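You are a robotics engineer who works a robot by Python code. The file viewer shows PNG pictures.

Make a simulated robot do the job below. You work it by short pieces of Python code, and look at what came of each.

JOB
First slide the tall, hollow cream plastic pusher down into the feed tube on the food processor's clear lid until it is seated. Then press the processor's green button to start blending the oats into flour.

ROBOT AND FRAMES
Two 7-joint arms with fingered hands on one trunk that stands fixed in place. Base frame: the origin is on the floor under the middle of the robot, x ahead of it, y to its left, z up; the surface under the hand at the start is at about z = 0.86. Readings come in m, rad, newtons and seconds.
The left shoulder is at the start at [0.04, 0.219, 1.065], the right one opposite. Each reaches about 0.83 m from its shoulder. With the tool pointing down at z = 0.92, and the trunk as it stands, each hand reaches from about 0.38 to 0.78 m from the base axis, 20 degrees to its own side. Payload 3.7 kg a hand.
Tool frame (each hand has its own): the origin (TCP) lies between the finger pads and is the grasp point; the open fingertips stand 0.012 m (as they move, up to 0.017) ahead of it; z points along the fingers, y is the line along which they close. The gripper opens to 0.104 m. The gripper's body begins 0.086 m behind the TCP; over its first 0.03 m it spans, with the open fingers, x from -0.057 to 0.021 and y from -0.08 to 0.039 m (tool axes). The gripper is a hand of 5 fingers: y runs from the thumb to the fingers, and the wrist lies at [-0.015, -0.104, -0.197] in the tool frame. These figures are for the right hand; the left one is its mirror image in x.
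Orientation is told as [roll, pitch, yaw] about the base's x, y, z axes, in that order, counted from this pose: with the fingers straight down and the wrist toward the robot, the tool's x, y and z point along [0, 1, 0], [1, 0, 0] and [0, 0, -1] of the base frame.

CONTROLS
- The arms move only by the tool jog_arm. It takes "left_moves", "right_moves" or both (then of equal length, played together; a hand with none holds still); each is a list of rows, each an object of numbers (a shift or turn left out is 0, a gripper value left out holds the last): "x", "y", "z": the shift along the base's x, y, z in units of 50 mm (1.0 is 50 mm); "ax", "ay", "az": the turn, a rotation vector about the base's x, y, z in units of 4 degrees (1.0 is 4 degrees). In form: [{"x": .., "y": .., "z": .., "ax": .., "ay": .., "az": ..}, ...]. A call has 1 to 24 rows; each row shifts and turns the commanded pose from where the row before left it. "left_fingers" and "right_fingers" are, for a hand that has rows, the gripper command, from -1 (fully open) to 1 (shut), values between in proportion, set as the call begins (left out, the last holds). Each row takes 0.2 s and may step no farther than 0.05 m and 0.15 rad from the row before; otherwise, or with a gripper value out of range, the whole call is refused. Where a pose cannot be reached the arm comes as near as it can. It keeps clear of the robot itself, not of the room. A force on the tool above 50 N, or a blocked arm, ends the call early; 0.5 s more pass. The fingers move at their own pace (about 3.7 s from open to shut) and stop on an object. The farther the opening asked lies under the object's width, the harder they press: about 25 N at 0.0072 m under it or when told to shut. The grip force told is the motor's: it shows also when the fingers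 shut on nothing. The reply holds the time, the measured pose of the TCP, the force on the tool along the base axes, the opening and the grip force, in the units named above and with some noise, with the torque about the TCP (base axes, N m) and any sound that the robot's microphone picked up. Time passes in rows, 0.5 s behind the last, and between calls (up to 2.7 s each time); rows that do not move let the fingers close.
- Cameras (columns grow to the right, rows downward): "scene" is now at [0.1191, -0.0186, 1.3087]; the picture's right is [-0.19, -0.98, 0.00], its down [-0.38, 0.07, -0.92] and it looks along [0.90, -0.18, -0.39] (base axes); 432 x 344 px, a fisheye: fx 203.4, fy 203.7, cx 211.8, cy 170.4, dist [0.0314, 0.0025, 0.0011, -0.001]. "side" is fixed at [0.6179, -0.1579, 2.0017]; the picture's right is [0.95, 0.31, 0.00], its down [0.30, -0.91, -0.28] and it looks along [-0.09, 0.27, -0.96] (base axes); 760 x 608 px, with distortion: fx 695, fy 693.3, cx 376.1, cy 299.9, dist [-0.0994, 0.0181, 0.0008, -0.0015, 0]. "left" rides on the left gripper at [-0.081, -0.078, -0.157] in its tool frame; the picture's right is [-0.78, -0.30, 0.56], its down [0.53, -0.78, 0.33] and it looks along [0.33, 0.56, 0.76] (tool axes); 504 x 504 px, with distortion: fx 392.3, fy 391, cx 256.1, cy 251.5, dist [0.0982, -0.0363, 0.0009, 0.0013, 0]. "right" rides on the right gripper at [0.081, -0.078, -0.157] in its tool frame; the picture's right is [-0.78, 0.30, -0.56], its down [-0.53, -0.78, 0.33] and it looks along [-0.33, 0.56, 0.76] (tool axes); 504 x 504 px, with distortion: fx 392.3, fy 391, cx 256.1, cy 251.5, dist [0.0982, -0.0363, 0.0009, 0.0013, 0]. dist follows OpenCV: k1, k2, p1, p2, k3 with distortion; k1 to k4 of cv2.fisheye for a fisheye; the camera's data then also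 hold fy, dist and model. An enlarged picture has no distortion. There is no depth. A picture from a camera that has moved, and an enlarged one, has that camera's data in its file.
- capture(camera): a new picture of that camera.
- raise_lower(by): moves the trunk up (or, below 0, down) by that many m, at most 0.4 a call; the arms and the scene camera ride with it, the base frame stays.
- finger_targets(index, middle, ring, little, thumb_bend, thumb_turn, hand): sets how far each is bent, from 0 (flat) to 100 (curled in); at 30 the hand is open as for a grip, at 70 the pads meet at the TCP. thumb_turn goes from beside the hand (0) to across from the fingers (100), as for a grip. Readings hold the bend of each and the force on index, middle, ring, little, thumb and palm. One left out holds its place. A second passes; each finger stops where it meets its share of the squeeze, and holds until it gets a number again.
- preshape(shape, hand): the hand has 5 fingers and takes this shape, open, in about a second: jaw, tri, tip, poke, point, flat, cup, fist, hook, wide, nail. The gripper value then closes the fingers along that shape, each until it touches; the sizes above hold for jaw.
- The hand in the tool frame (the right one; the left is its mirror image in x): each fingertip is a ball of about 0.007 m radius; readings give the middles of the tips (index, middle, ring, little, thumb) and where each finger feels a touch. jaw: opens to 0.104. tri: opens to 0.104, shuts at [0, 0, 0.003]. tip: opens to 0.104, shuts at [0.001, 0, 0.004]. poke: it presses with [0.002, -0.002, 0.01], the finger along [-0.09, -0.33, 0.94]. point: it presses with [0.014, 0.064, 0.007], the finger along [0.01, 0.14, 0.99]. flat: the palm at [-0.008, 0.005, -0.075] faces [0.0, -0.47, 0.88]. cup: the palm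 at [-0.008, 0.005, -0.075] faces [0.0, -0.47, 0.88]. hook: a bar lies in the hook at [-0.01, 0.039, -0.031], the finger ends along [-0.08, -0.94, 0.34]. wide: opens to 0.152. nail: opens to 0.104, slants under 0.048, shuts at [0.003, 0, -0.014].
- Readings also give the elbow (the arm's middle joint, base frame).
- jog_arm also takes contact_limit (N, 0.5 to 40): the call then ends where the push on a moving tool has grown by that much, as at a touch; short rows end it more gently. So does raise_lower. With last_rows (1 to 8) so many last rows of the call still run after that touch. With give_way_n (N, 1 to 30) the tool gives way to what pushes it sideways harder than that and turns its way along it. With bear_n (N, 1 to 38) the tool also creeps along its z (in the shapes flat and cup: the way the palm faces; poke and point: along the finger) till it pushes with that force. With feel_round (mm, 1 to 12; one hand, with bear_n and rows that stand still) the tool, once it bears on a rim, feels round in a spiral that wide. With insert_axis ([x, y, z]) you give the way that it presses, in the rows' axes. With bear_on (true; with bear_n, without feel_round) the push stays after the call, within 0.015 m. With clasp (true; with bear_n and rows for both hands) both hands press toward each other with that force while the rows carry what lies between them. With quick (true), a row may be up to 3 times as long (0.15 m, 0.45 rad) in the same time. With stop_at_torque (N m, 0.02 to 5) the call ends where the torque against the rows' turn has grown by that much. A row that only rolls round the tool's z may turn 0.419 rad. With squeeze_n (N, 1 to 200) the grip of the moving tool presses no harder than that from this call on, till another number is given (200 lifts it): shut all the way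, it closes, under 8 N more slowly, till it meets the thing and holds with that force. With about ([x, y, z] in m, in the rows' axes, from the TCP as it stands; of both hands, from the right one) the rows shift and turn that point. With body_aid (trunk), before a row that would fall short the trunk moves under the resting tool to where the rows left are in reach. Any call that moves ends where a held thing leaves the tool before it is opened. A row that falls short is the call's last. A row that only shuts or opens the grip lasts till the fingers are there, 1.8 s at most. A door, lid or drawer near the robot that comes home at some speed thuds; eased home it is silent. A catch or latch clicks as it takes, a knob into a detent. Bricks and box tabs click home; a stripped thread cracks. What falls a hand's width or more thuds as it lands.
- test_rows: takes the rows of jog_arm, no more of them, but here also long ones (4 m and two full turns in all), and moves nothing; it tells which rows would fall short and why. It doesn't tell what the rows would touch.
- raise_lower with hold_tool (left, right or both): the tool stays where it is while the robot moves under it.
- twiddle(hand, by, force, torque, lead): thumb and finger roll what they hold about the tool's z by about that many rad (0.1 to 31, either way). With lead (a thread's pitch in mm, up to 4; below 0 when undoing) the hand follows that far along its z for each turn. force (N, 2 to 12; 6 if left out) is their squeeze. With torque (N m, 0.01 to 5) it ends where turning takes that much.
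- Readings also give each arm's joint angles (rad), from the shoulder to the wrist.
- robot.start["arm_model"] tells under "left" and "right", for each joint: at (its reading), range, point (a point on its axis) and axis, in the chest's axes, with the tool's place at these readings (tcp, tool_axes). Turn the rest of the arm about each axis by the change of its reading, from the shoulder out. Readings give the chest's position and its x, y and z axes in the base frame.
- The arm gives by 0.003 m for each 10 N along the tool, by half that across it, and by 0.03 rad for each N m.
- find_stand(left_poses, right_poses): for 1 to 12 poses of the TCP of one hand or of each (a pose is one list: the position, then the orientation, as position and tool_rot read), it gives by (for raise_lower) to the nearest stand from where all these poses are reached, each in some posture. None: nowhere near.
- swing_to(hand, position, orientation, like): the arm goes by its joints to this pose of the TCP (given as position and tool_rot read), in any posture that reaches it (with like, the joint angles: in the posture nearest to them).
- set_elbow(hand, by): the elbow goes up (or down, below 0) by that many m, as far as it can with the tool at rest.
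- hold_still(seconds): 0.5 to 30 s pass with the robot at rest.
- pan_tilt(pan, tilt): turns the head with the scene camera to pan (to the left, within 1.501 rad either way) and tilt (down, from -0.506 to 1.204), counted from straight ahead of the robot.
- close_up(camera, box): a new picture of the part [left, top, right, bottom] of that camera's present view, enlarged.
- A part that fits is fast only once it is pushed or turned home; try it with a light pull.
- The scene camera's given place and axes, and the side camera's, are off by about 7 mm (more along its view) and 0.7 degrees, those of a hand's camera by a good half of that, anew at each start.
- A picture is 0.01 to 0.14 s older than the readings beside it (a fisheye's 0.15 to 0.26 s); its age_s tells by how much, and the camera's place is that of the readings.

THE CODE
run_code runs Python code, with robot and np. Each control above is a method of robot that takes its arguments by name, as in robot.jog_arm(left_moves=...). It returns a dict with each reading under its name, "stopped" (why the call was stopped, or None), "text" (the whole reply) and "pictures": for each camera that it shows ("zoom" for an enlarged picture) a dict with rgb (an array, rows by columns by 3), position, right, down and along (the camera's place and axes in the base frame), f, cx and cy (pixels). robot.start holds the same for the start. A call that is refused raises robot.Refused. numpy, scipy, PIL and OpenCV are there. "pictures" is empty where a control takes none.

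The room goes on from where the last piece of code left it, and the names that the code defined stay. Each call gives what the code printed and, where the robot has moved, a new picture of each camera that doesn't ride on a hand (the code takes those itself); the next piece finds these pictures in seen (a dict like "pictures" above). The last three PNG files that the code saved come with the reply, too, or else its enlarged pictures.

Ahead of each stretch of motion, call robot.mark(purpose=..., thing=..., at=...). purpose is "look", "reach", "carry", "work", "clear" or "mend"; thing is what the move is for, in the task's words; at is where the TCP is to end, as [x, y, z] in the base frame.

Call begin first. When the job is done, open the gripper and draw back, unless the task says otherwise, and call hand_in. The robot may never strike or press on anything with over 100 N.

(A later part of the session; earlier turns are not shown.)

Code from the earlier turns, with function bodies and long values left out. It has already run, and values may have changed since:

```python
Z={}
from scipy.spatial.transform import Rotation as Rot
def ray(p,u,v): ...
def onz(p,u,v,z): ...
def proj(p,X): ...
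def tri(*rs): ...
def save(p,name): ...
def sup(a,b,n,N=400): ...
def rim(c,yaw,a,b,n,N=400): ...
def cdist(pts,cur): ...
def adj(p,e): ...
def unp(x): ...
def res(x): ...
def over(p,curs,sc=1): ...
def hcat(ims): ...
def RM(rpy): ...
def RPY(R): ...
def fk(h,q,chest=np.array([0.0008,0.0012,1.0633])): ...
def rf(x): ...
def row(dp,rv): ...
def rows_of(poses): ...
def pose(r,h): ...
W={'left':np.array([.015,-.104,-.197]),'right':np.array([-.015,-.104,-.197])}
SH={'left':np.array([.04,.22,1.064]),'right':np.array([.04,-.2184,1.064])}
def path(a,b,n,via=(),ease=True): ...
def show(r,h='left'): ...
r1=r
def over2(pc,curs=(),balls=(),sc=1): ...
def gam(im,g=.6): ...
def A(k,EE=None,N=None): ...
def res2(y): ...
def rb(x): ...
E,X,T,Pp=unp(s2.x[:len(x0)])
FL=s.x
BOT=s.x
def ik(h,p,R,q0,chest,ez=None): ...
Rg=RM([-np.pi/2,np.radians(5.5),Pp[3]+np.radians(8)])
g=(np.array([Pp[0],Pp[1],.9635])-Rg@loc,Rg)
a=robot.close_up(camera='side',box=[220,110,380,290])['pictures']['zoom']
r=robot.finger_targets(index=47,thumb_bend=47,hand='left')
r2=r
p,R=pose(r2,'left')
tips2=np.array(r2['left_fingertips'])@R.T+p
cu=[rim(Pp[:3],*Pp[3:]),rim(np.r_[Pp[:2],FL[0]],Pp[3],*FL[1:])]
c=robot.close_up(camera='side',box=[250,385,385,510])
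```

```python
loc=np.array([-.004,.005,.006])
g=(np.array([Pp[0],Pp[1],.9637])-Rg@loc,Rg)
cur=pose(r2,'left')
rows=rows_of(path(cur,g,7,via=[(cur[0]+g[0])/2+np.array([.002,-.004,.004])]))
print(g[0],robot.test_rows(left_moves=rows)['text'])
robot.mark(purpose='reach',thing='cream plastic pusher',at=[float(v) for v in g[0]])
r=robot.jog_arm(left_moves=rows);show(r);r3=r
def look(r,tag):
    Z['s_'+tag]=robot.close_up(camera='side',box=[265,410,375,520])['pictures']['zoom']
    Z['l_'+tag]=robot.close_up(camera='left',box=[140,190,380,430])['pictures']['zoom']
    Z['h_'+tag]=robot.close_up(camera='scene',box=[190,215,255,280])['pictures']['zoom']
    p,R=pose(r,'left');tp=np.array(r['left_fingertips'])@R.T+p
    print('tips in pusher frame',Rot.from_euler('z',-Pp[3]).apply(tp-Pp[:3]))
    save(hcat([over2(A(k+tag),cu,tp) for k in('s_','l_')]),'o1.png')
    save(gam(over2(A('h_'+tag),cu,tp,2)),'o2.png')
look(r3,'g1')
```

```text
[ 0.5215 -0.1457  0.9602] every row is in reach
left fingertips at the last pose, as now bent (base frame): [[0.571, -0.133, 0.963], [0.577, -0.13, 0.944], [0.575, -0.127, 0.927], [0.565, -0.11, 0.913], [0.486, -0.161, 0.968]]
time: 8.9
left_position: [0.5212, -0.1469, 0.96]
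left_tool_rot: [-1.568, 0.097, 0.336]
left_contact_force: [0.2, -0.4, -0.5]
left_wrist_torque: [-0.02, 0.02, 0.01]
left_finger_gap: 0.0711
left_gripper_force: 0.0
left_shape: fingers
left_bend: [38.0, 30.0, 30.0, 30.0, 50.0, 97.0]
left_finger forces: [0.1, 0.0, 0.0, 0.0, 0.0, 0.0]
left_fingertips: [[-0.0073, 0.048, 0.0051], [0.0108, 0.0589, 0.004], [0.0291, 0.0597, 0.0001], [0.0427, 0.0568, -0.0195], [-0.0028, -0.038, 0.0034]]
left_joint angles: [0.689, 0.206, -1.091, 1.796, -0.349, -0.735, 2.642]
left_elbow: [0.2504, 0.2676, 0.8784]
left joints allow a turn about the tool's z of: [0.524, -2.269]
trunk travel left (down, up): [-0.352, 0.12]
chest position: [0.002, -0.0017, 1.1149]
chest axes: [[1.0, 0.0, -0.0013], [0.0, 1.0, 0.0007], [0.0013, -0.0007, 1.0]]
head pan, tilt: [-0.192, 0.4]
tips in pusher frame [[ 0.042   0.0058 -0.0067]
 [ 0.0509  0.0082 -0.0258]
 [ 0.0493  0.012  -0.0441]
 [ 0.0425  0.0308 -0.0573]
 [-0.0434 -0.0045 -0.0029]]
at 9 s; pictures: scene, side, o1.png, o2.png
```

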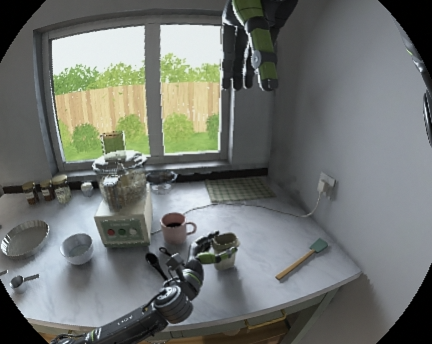

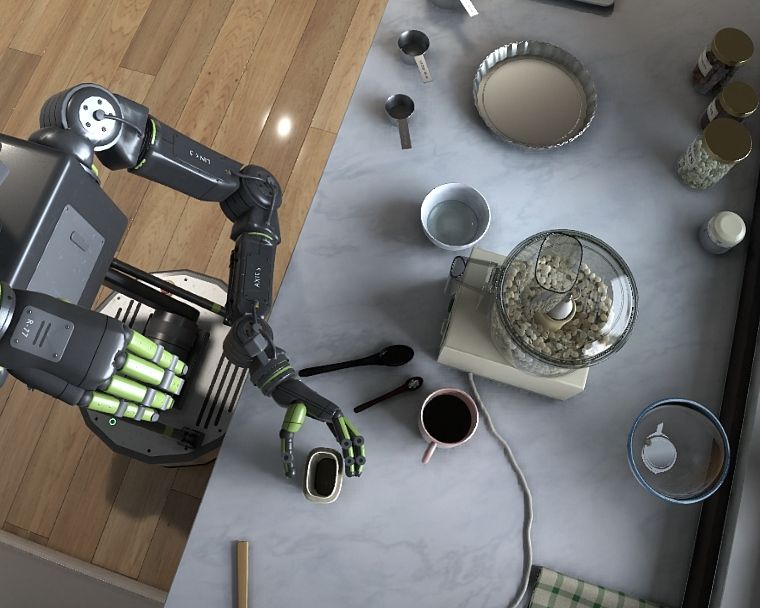

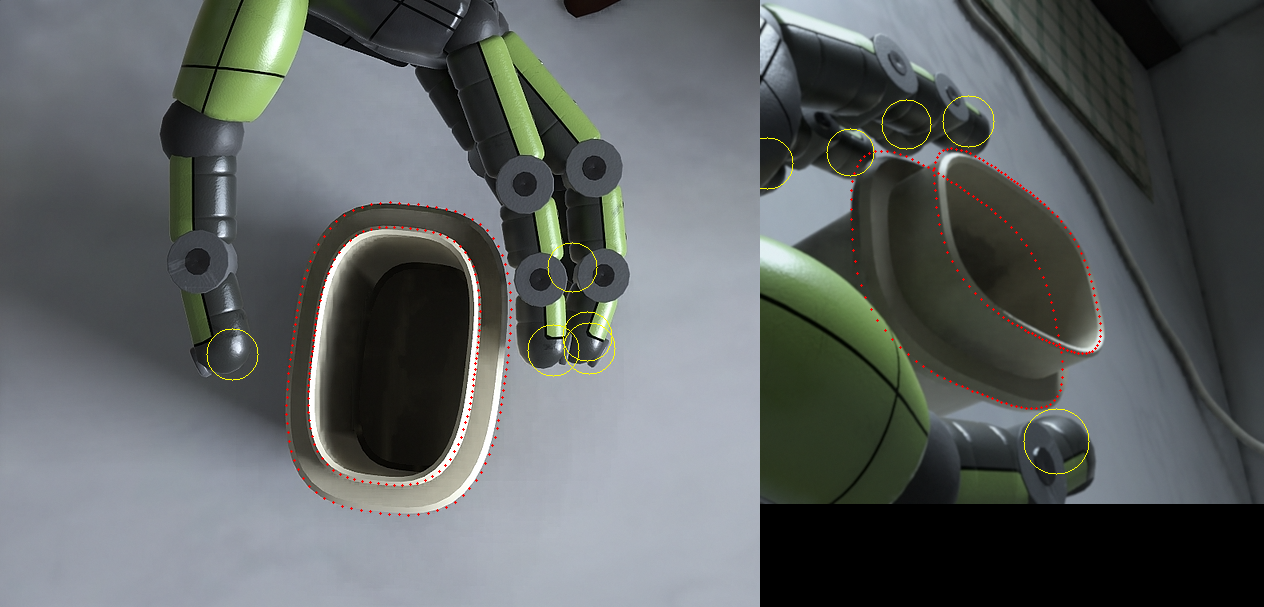

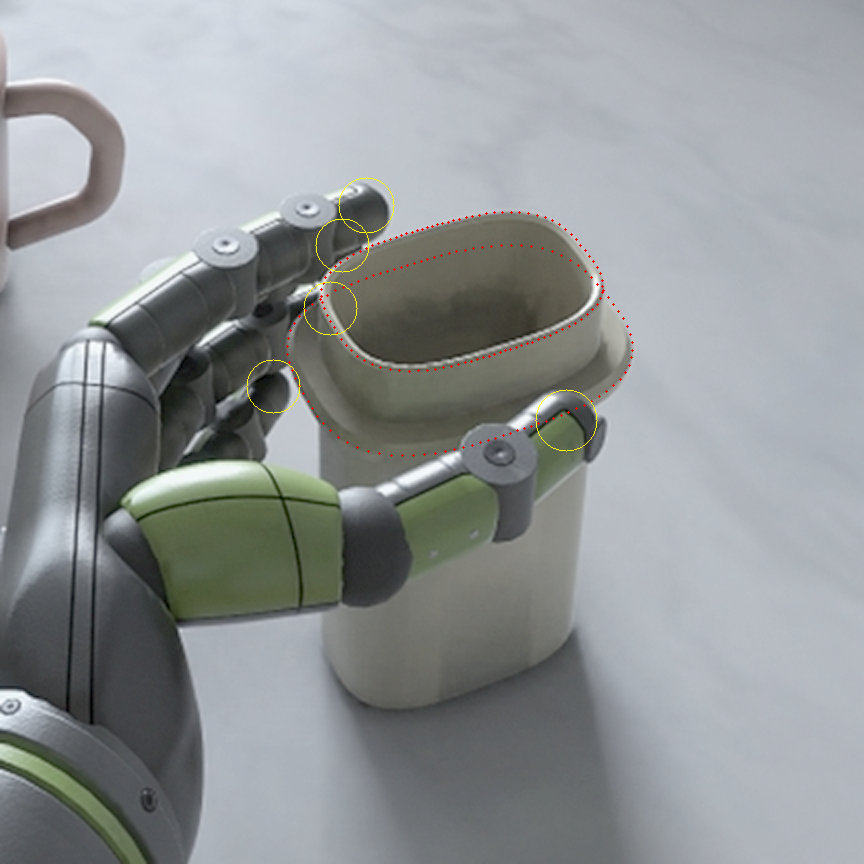

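```python
r=robot.finger_targets(index=48,thumb_bend=55,hand='left');show(r);r4=r
look(r4,'g2')
```

```text
time: 10.2
left_position: [0.5212, -0.1467, 0.9602]
left_tool_rot: [-1.566, 0.097, 0.336]
left_contact_force: [-0.3, 0.0, -0.2]
left_mean force: [0.16, 0.09, 0.0]
left_wrist_torque: [0.0, 0.02, 0.01]
left_finger_gap: 0.0574
left_gripper_force: 0.1
left_shape: fingers
left_bend: [41.0, 30.0, 30.0, 30.0, 52.0, 98.0]
left_finger forces: [0.0, 0.0, 0.0, 0.1, 0.1, 0.0]
left_fingertips: [[-0.0055, 0.0439, 0.0049], [0.0108, 0.0589, 0.004], [0.0291, 0.0597, 0.0001], [0.0427, 0.0568, -0.0195], [-0.0044, -0.0282, 0.0026]]
left_joint angles: [0.691, 0.206, -1.093, 1.796, -0.349, -0.735, 2.642]
left_elbow: [0.2504, 0.2676, 0.8784]
trunk travel left (down, up): [-0.352, 0.12]
chest position: [0.002, -0.0016, 1.1149]
chest axes: [[1.0, 0.0, -0.0013], [0.0, 1.0, 0.0006], [0.0013, -0.0006, 1.0]]
head pan, tilt: [-0.192, 0.4]
tips in pusher frame [[ 0.0378  0.0056 -0.0079]
 [ 0.0509  0.0084 -0.0256]
 [ 0.0494  0.0122 -0.0439]
 [ 0.0425  0.0311 -0.0571]
 [-0.0337 -0.0021 -0.002 ]]
at 10 s; pictures: scene, side, o1.png, o2.png
```

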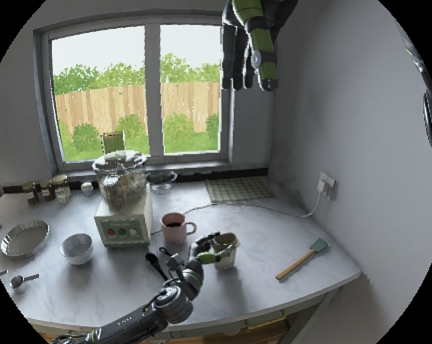

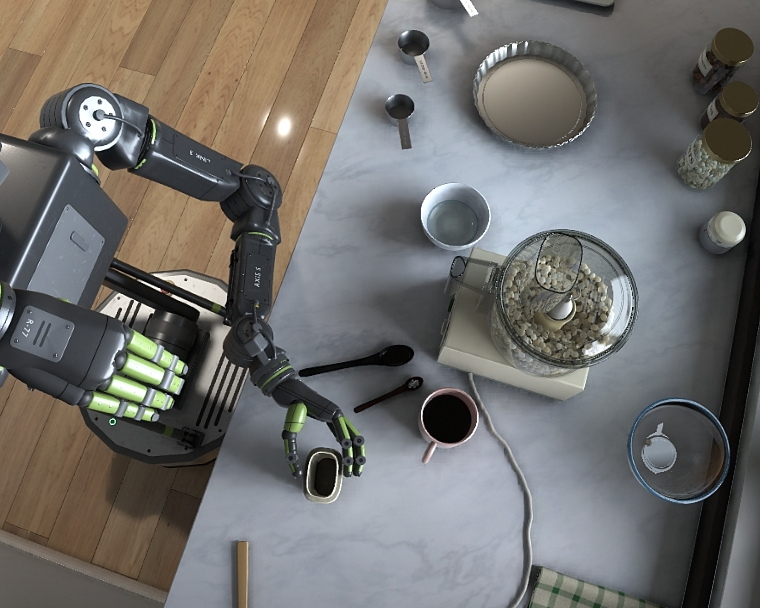

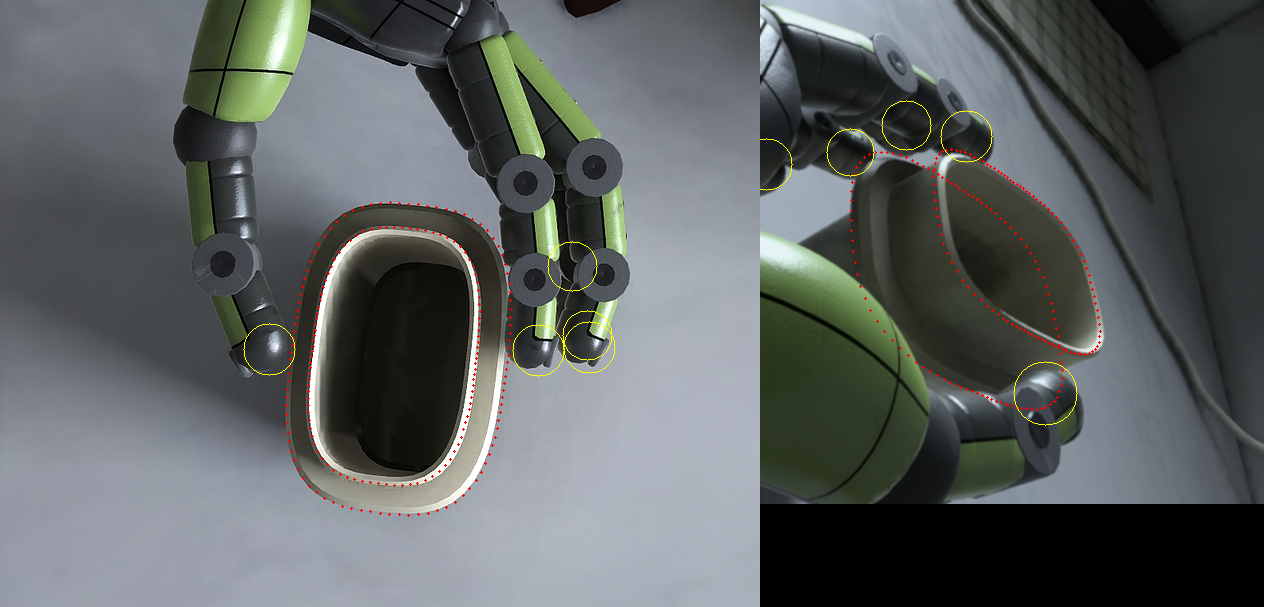

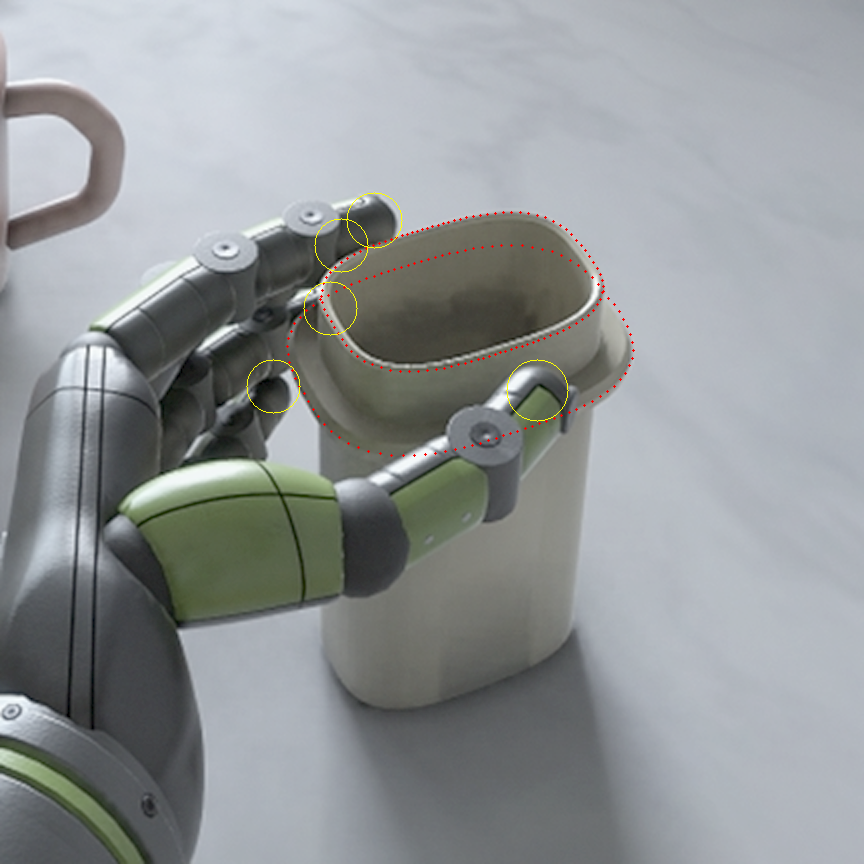

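```python
Rg=RM([-np.pi/2,np.radians(2.3),Pp[3]+np.radians(7)])
loc=np.array([-.005,.0085,.004])
g=(np.array([Pp[0],Pp[1],.9632])-Rg@loc,Rg)
cur=pose(r4,'left');print(g[0]-cur[0])
robot.mark(purpose='reach',thing='cream plastic pusher',at=[float(v) for v in g[0]])
r=robot.jog_arm(left_moves=rows_of(path(cur,g,3)));show(r);r5=r
look(r5,'g3')
```

```text
[-0.0021 -0.0019 -0.0017]
time: 11.3
left_position: [0.519, -0.1475, 0.9591]
left_tool_rot: [-1.573, 0.041, 0.319]
left_contact_force: [0.4, -0.3, 0.3]
left_wrist_torque: [0.01, 0.0, -0.01]
left_finger_gap: 0.055
left_gripper_force: 0.1
left_shape: fingers
left_bend: [43.0, 30.0, 30.0, 30.0, 51.0, 98.0]
left_finger forces: [0.1, 0.0, 0.1, 0.1, 0.0, 0.0]
left_fingertips: [[-0.006, 0.0417, 0.005], [0.0108, 0.0589, 0.004], [0.0291, 0.0597, 0.0001], [0.0427, 0.0568, -0.0195], [-0.0044, -0.0282, 0.0026]]
left_joint angles: [0.674, 0.209, -1.089, 1.78, -0.41, -0.674, 2.644]
left_elbow: [0.2423, 0.2682, 0.8745]
left joints allow a turn about the tool's z of: [0.524, -2.269]
trunk travel left (down, up): [-0.352, 0.12]
chest position: [0.002, -0.0016, 1.1149]
chest axes: [[1.0, 0.0, -0.0013], [0.0, 1.0, 0.0006], [0.0013, -0.0006, 1.0]]
head pan, tilt: [-0.192, 0.4]
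tips in pusher frame [[ 0.0332  0.0041 -0.006 ]
 [ 0.0495  0.0071 -0.0234]
 [ 0.0491  0.0109 -0.0418]
 [ 0.0432  0.0299 -0.0553]
 [-0.0365 -0.002  -0.0047]]
at 11 s; pictures: scene, side, o1.png, o2.png
```

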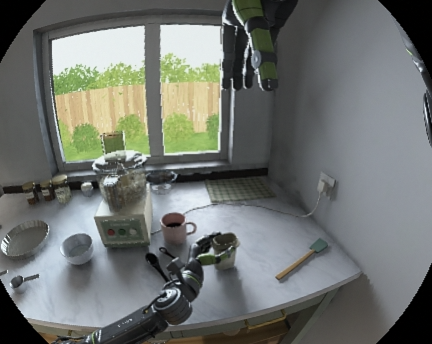

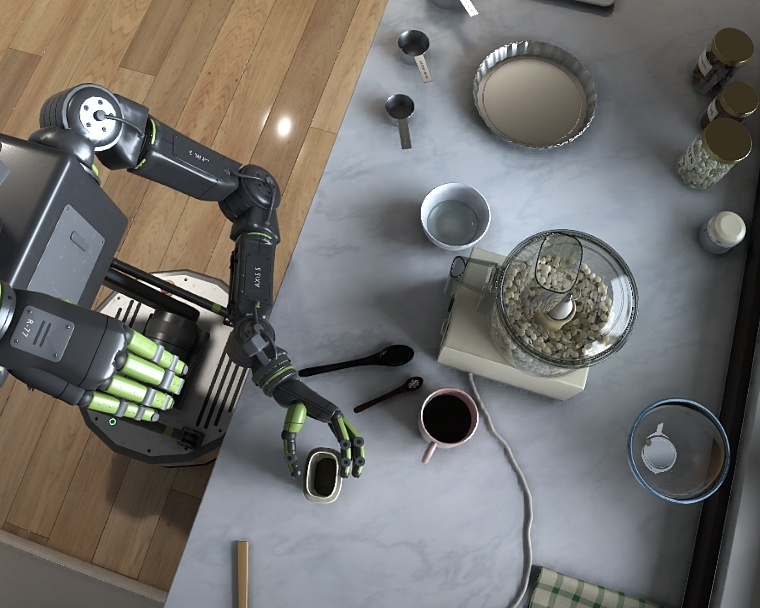

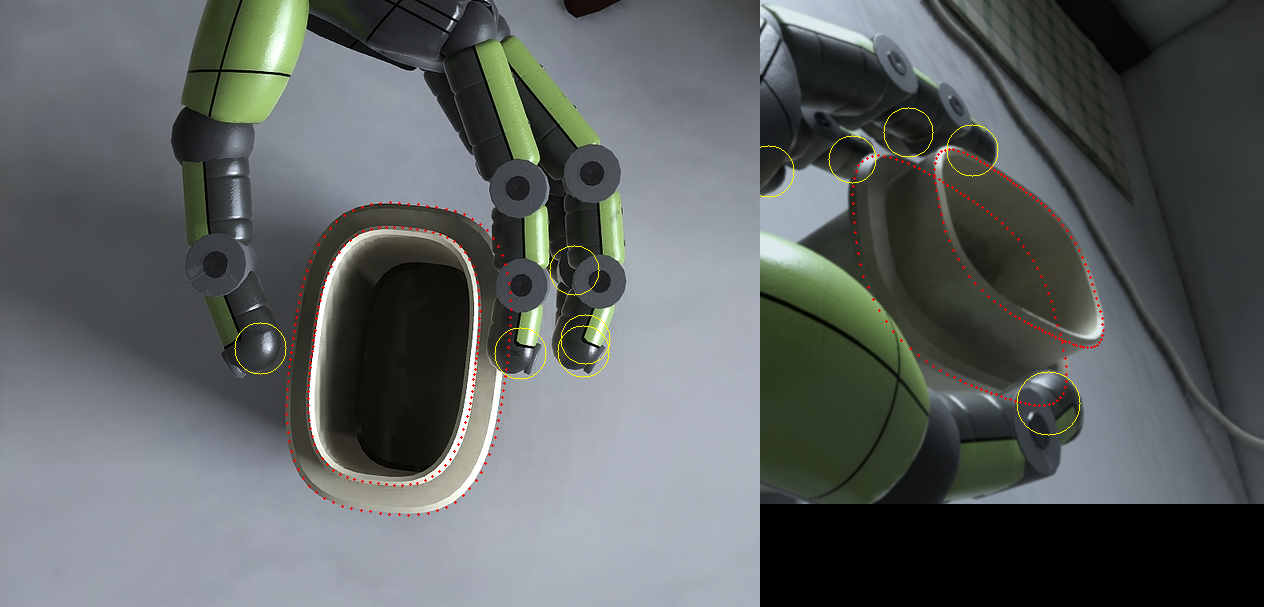

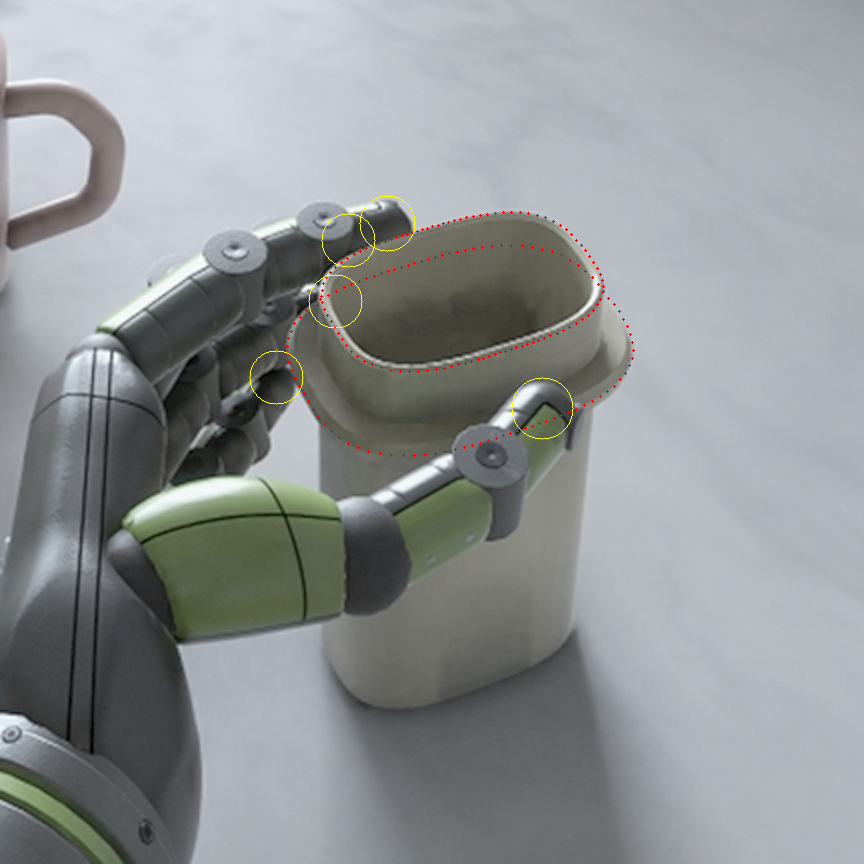

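```python
r=robot.finger_targets(index=54,thumb_bend=64,hand='left');show(r);r6=r
look(r6,'g4')
```

```text
time: 12.2
left_position: [0.5189, -0.1475, 0.9589]
left_tool_rot: [-1.573, 0.041, 0.319]
left_contact_force: [-0.2, 0.0, 0.5]
left_mean force: [-0.07, 0.33, 0.07]
left_wrist_torque: [-0.02, 0.01, 0.02]
left_finger_gap: 0.0397
left_gripper_force: 4.6
left_shape: fingers
left_bend: [47.0, 30.0, 30.0, 30.0, 46.0, 98.0]
left_finger forces: [4.8, 0.0, 0.1, 0.1, 4.9, 0.0]
left_fingertips: [[-0.0061, 0.036, 0.0064], [0.0108, 0.0589, 0.004], [0.0291, 0.0597, 0.0001], [0.0427, 0.0568, -0.0195], [-0.005, -0.0188, 0.004]]
left_touch: [[-0.0058, 0.0309, 0.0052], -, -, -, [-0.0058, -0.013, 0.004]]
left_joint angles: [0.674, 0.209, -1.089, 1.78, -0.41, -0.675, 2.644]
left_elbow: [0.2423, 0.2682, 0.8745]
trunk travel left (down, up): [-0.352, 0.12]
chest position: [0.002, -0.0016, 1.1149]
chest axes: [[1.0, 0.0, -0.0013], [0.0, 1.0, 0.0006], [0.0013, -0.0006, 1.0]]
head pan, tilt: [-0.192, 0.4]
tips in pusher frame [[ 0.0276  0.0021 -0.0058]
 [ 0.0494  0.0071 -0.0236]
 [ 0.049   0.011  -0.042 ]
 [ 0.0431  0.03   -0.0555]
 [-0.027  -0.0022 -0.0047]]
at 12 s; pictures: scene, side, o1.png, o2.png
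```

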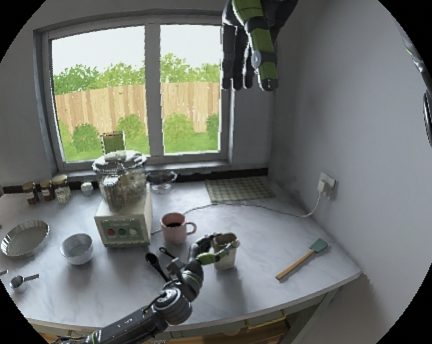

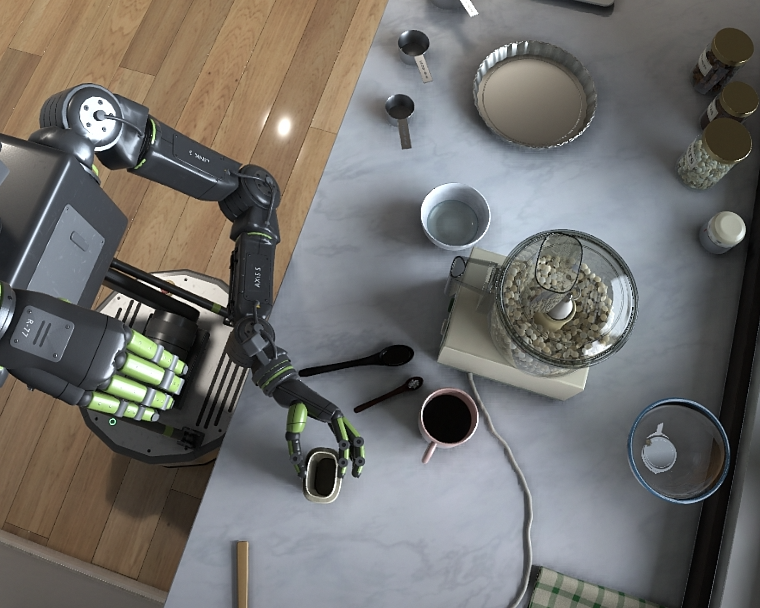

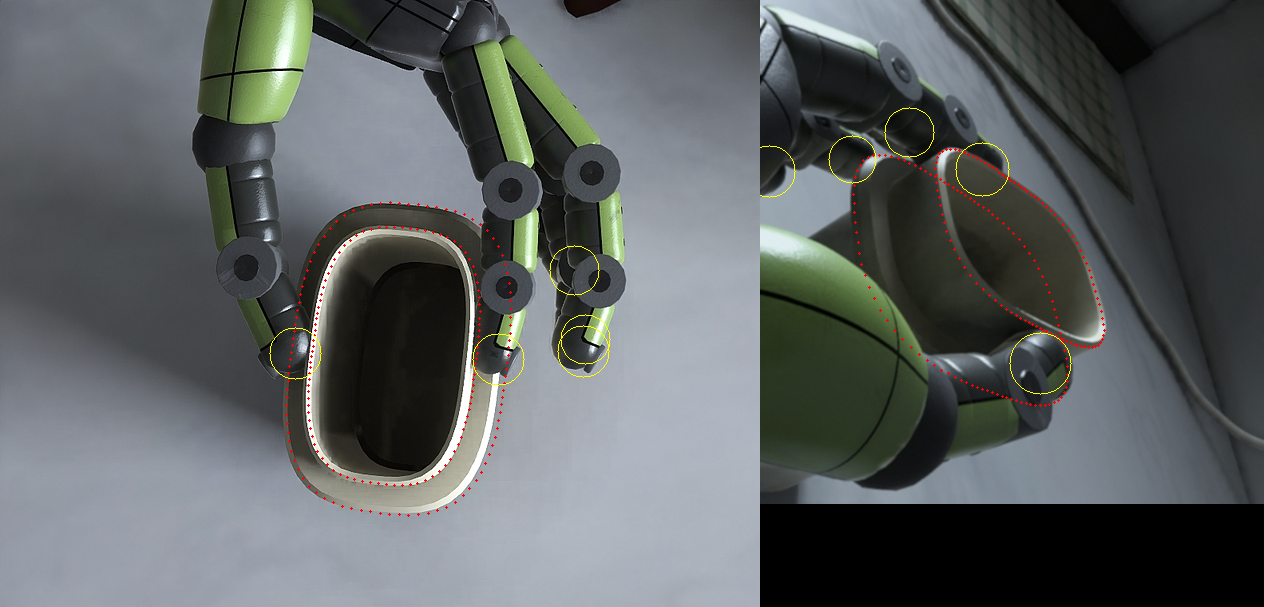

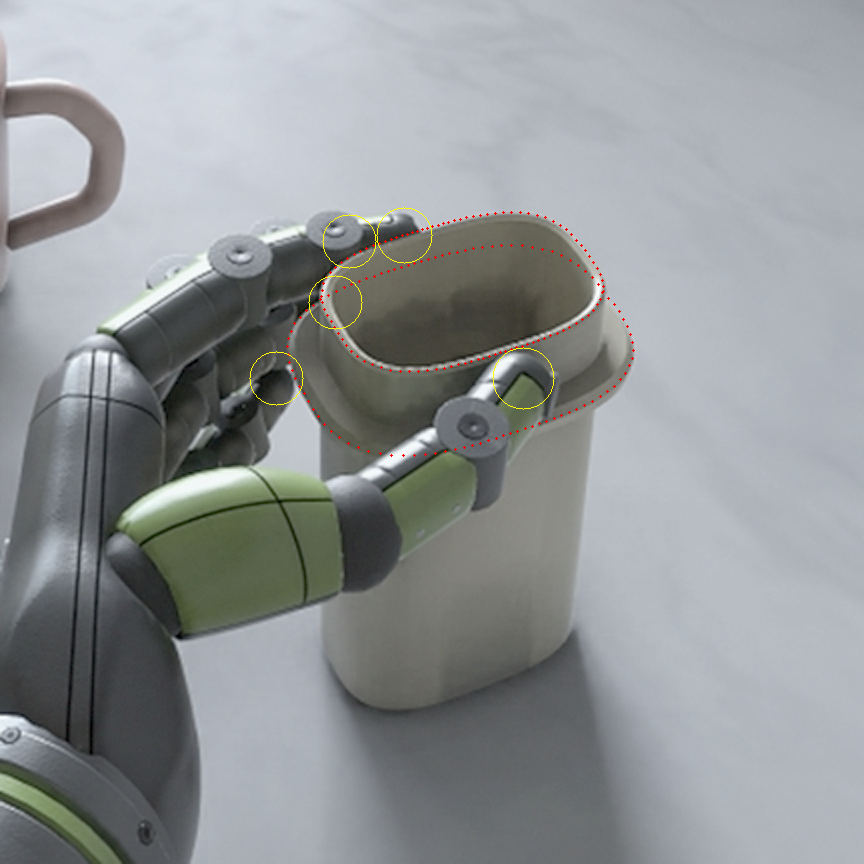

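```python
robot.mark(purpose='carry',thing='cream plastic pusher',at=[0.519,-0.1475,1.079])
r=robot.raise_lower(by=0.12);show(r);r7=r
def boxat(cam,Xc,half):
    pc=robot.capture(camera=cam)['pictures'][cam];k={'side':'s','scene':'h','left':'l','right':'r'}[cam]
    u,v=proj(adj(pc,E[k]),Xc)[0];H,Wd=pc['rgb'].shape[:2]
    return robot.close_up(camera=cam,box=[int(max(0,u-half)),int(max(0,v-half)),int(min(Wd,u+half)),int(min(H,v+half))])['pictures']['zoom']
p6,R6=pose(r6,'left')
inhand=(R6.T@(Pp[:3]-p6),R6.T@Rot.from_euler('z',Pp[3]).as_matrix())
Hh=Pp[2]-0.8615
def pcurves(c,Rp): return [sup(*Pp[4:])@Rp.T+c,(sup(*FL[1:])+[0,0,FL[0]-Pp[2]])@Rp.T+c,(sup(BOT[1],BOT[2],3)+[0,0,BOT[0]-Pp[2]])@Rp.T+c]
def held(r):
    p,R=pose(r,'left');return p+R@inhand[0],R@inhand[1]
def look2(r,tag,extra=(),hs=55,hh=35,dz=-.05):
    c,Rp=held(r);cu=pcurves(c,Rp)+list(extra)
    Z['s_'+tag]=boxat('side',c+[0,0,dz],hs);Z['h_'+tag]=boxat('scene',c+[0,0,dz],hh)
    Z['l_'+tag]=robot.close_up(camera='left',box=[140,190,380,430])['pictures']['zoom']
    save(hcat([over(A(k+tag),cu) for k in('s_','l_')]),'o1.png');save(gam(over(A('h_'+tag),cu,2),.75),'o2.png')
look2(r7,'c1')
```

```text
time: 14.2
left_position: [0.5198, -0.148, 1.0786]
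left_tool_rot: [-1.573, 0.041, 0.319]
left_contact_force: [0.2, 0.3, -0.5]
left_wrist_torque: [0.02, 0.0, 0.01]
left_finger_gap: 0.0397
left_gripper_force: 5.1
left_shape: fingers
left_bend: [47.0, 30.0, 30.0, 30.0, 46.0, 98.0]
left_finger forces: [4.8, 0.0, 0.0, 0.0, 4.9, 0.0]
left_fingertips: [[-0.007, 0.0356, 0.0066], [0.0108, 0.0589, 0.004], [0.0291, 0.0597, 0.0001], [0.0427, 0.0568, -0.0195], [-0.0042, -0.0189, 0.0049]]
left_touch: [[-0.0058, 0.0312, 0.0051], -, -, -, [-0.0053, -0.0131, 0.0034]]
left_joint angles: [0.674, 0.211, -1.093, 1.784, -0.412, -0.679, 2.648]
left_elbow: [0.2439, 0.2695, 0.9929]
trunk travel left (down, up): [-0.471, 0.0]
chest position: [0.0024, -0.0022, 1.2336]
chest axes: [[1.0, 0.0, -0.0022], [0.0, 1.0, 0.0008], [0.0022, -0.0008, 1.0]]
head pan, tilt: [-0.192, 0.4]
at 14 s; pictures: scene, side, o1.png, o2.png
```

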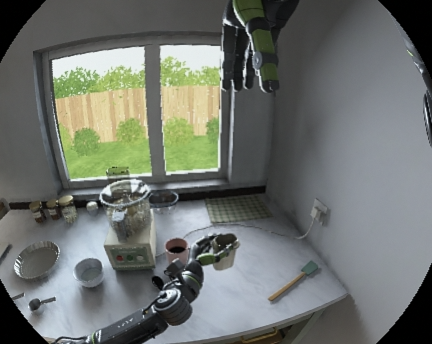

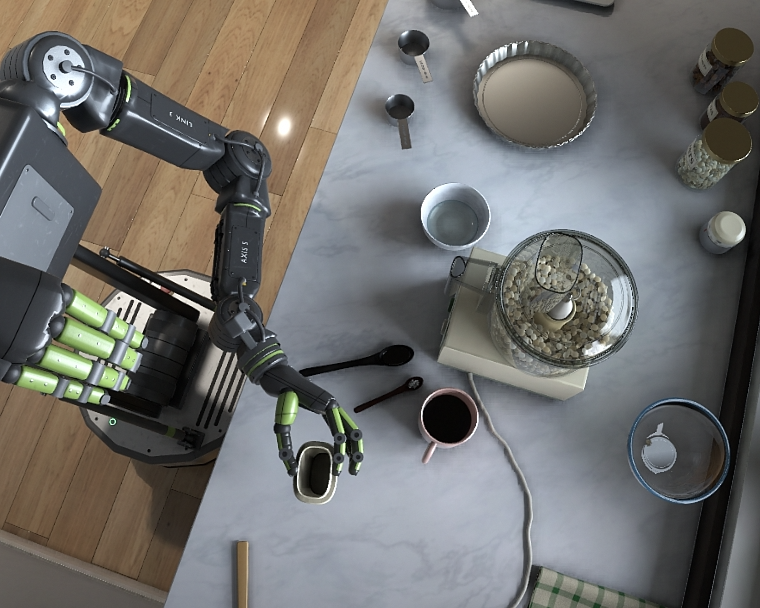

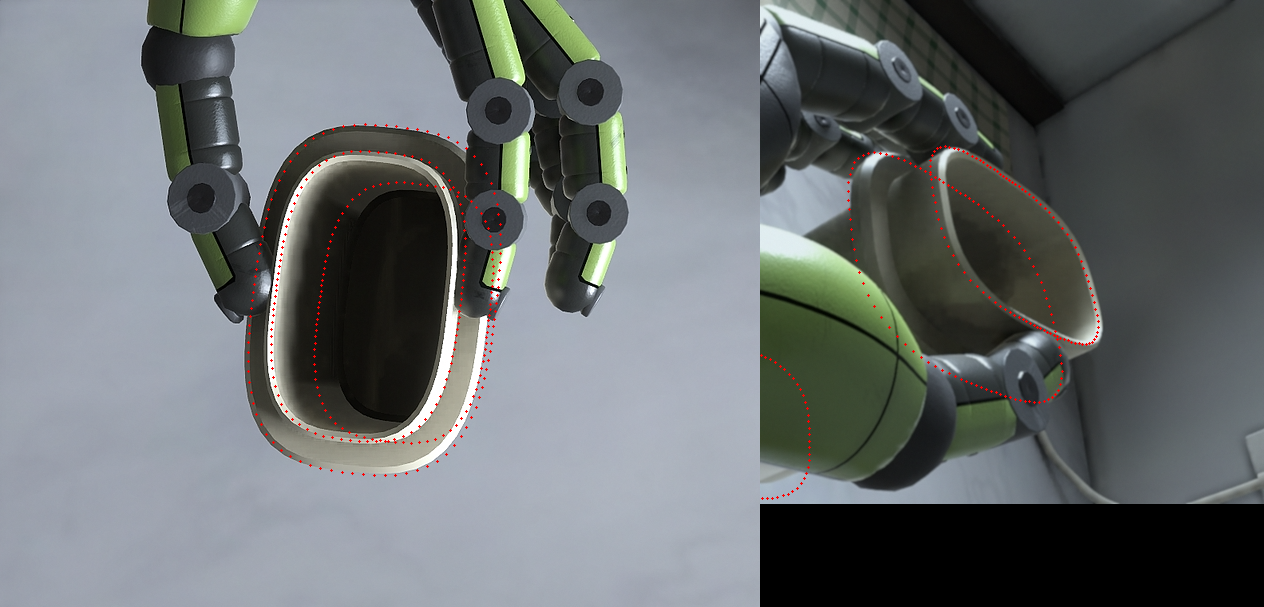

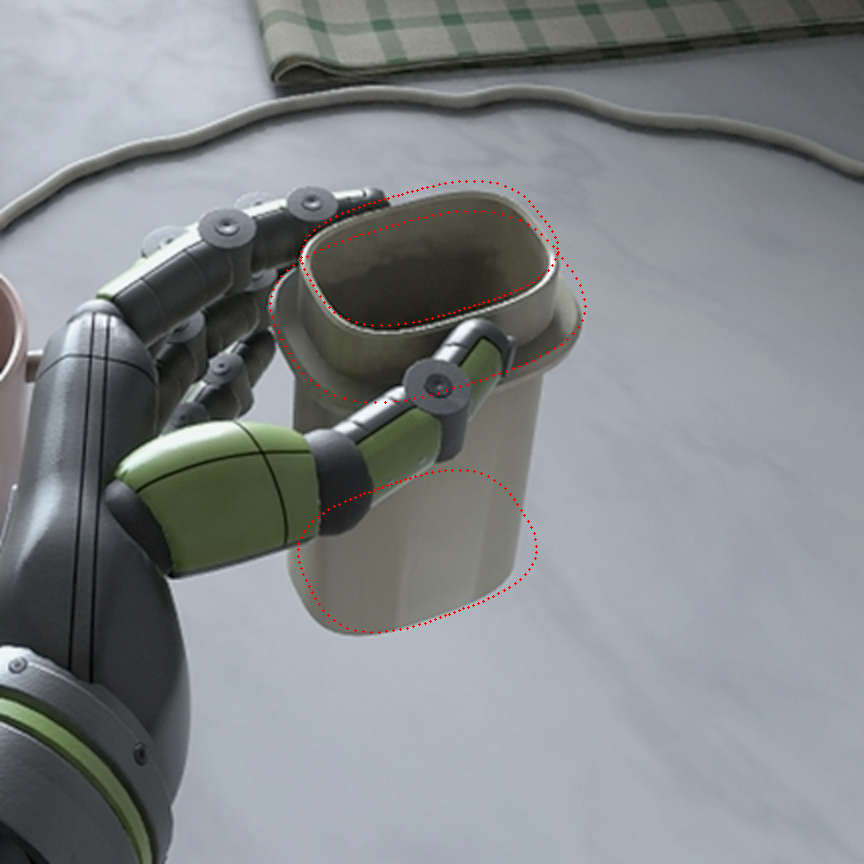

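```python
Z['h_tube3']=boxat('scene',T[:3]+[0,0,-.03],26)
tc=[rim(T[:3],*T[3:])]
save(over(A('h_tube3'),tc,2),'o1.png')
save(robot.capture(camera='right')['pictures']['right'],'o2.png')
cur=pose(r7,'left')
Rt=Rot.from_euler('z',-.006).as_matrix()@inhand[1].T
tgt=(np.array([T[0],T[1]-.003,T[2]+Hh+.013])-Rt@inhand[0],Rt)
print(tgt[0],RPY(Rt),np.linalg.norm(tgt[0]+Rt@W['left']-SH['left']-[0,0,.17]))
pp=path(cur,tgt,24,via=[np.array([.545,-.09,1.25]),np.array([.63,.04,1.345])])
rows=rows_of(pp);print(np.array([p for p,_ in pp])[::2])
print(robot.test_rows(left_moves=rows)['text'])
q=np.array(r7['left_joint angles']);ch=np.array(r7['chest position'])
for i,(p,R) in enumerate(pp):
    q,el,e=ik('left',p,R,q,ch)
    if i%3==0: print(q,el,round(e,4))
```

```text
[0.7314 0.162  1.3453] [-1.573   0.041   0.1163] 0.5870389497790556
[[ 0.5198 -0.148   1.0786]
 [ 0.5204 -0.1458  1.089 ]
 [ 0.5223 -0.1395  1.1177]
 [ 0.5261 -0.1287  1.1602]
 [ 0.5339 -0.1112  1.2104]
 [ 0.5494 -0.0823  1.2609]
 [ 0.5749 -0.0399  1.3041]
 [ 0.608   0.0096  1.3342]
 [ 0.6438  0.058   1.3488]
 [ 0.6778  0.0998  1.3514]
 [ 0.7058  0.1326  1.349 ]
 [ 0.7245  0.1542  1.3463]
 [ 0.7314  0.162   1.3453]]
every row is in reach
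left fingertips at the last pose, as now bent (base frame): [[0.768, 0.161, 1.351], [0.79, 0.166, 1.332], [0.79, 0.17, 1.315], [0.784, 0.188, 1.3], [0.713, 0.157, 1.35]]
[ 0.6741  0.2158 -1.0922  1.7823 -0.4087 -0.6748  2.6491] [0.2449 0.2672 0.9952] 0.0
[ 0.7307  0.2392 -1.0944  1.8249 -0.3246 -0.7126  2.6221] [0.2572 0.2745 1.008 ] 0.0
[ 0.8813  0.2958 -1.0808  1.9065 -0.1129 -0.7885  2.568 ] [0.2859 0.2922 1.0455] 0.0
[ 1.089   0.3934 -1.038   1.9387  0.1863 -0.8064  2.5078] [0.312  0.3223 1.1048] 0.0
[ 1.3053  0.5587 -1.0307  1.8397  0.5776 -0.6562  2.3684] [0.3128 0.3701 1.1716] 0.0
[ 1.4962  0.6934 -1.1404  1.5896  1.2011 -0.4251  1.8974] [0.2972 0.4053 1.2239] 0.0
[ 1.4253  0.6257 -0.9173  1.2523  1.7641 -0.5753  1.1558] [0.3071 0.3894 1.208 ] 0.0
[ 1.4436  0.5188 -0.7723  0.9032  1.9438 -0.768   0.7817] [0.3236 0.3617 1.213 ] 0.0
[ 1.4863  0.4626 -0.7287  0.7133  1.9916 -0.8556  0.6376] [0.3317 0.3462 1.225 ] 0.0
at 14 s; pictures: scene, side, o1.png, o2.png
```

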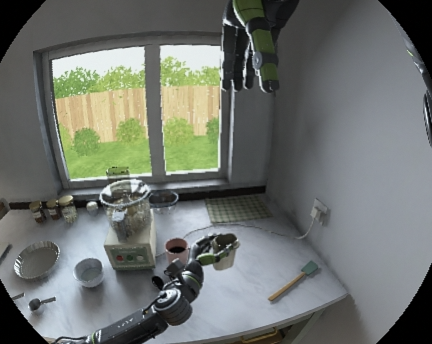

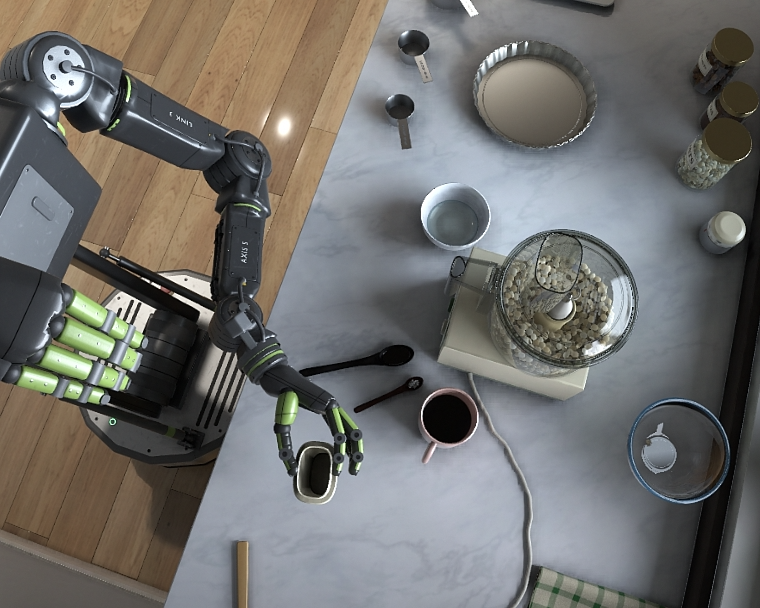

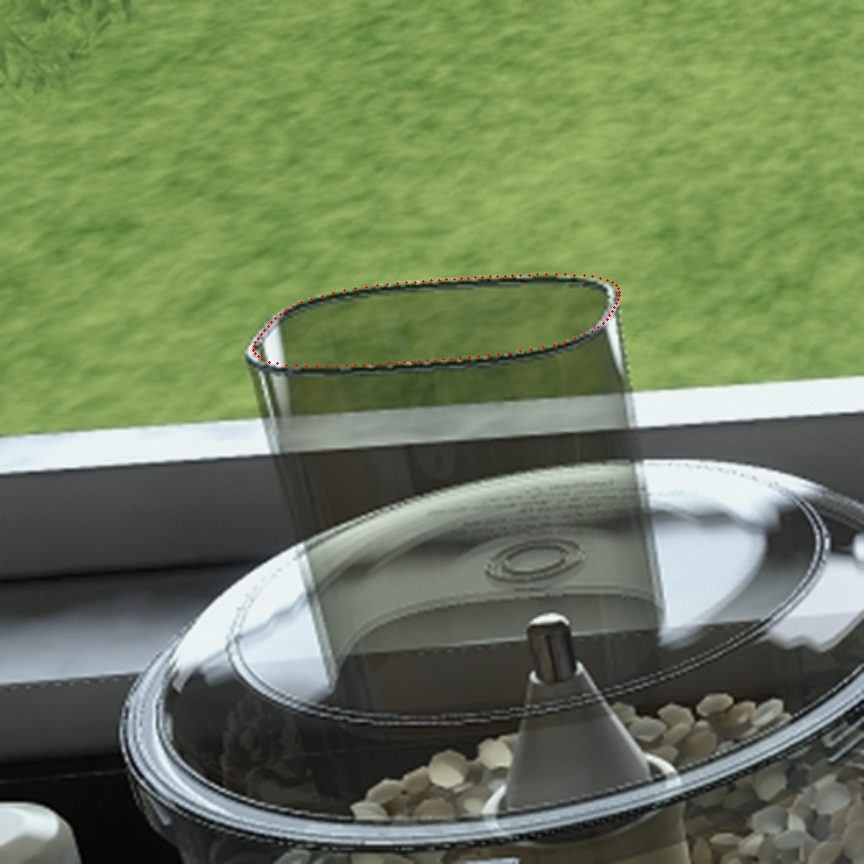

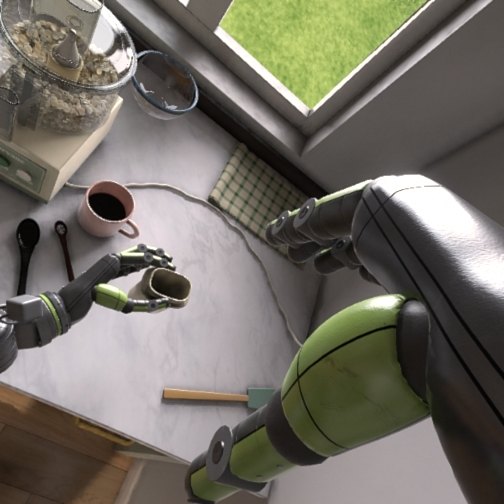

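```python
robot.mark(purpose='carry',thing='cream plastic pusher',at=[float(v) for v in tgt[0]])
r=robot.jog_arm(left_moves=rows);show(r);r8=r
look2(r8,'c2',tc,hs=70,hh=38,dz=-.07)
```

```text
time: 19.5
left_position: [0.7324, 0.1643, 1.3455]
left_tool_rot: [-1.579, 0.04, 0.118]
left_contact_force: [0.3, 0.3, -1.4]
left_wrist_torque: [-0.03, 0.03, -0.02]
left_finger_gap: 0.0396
left_gripper_force: 5.1
left_shape: fingers
left_bend: [47.0, 30.0, 30.0, 30.0, 46.0, 98.0]
left_finger forces: [4.7, 0.0, 0.1, 0.0, 4.8, 0.1]
left_fingertips: [[-0.007, 0.0356, 0.0066], [0.0108, 0.0589, 0.004], [0.0291, 0.0597, 0.0001], [0.0427, 0.0568, -0.0195], [-0.0042, -0.0189, 0.0049]]
left_touch: [[-0.0062, 0.0313, 0.0054], -, -, -, [-0.0052, -0.0136, 0.0039]]
left_joint angles: [1.496, 0.476, -0.77, 0.73, 2.028, -0.834, 0.644]
left_elbow: [0.3285, 0.3506, 1.2255]
left joints allow a turn about the tool's z of: [0.698, -0.524]
trunk travel left (down, up): [-0.471, 0.0]
chest position: [0.0033, 0.0018, 1.2334]
chest axes: [[1.0, 0.0, -0.003], [0.0, 1.0, -0.0005], [0.003, 0.0005, 1.0]]
head pan, tilt: [-0.192, 0.4]
at 20 s; pictures: scene, side, o1.png, o2.png
```

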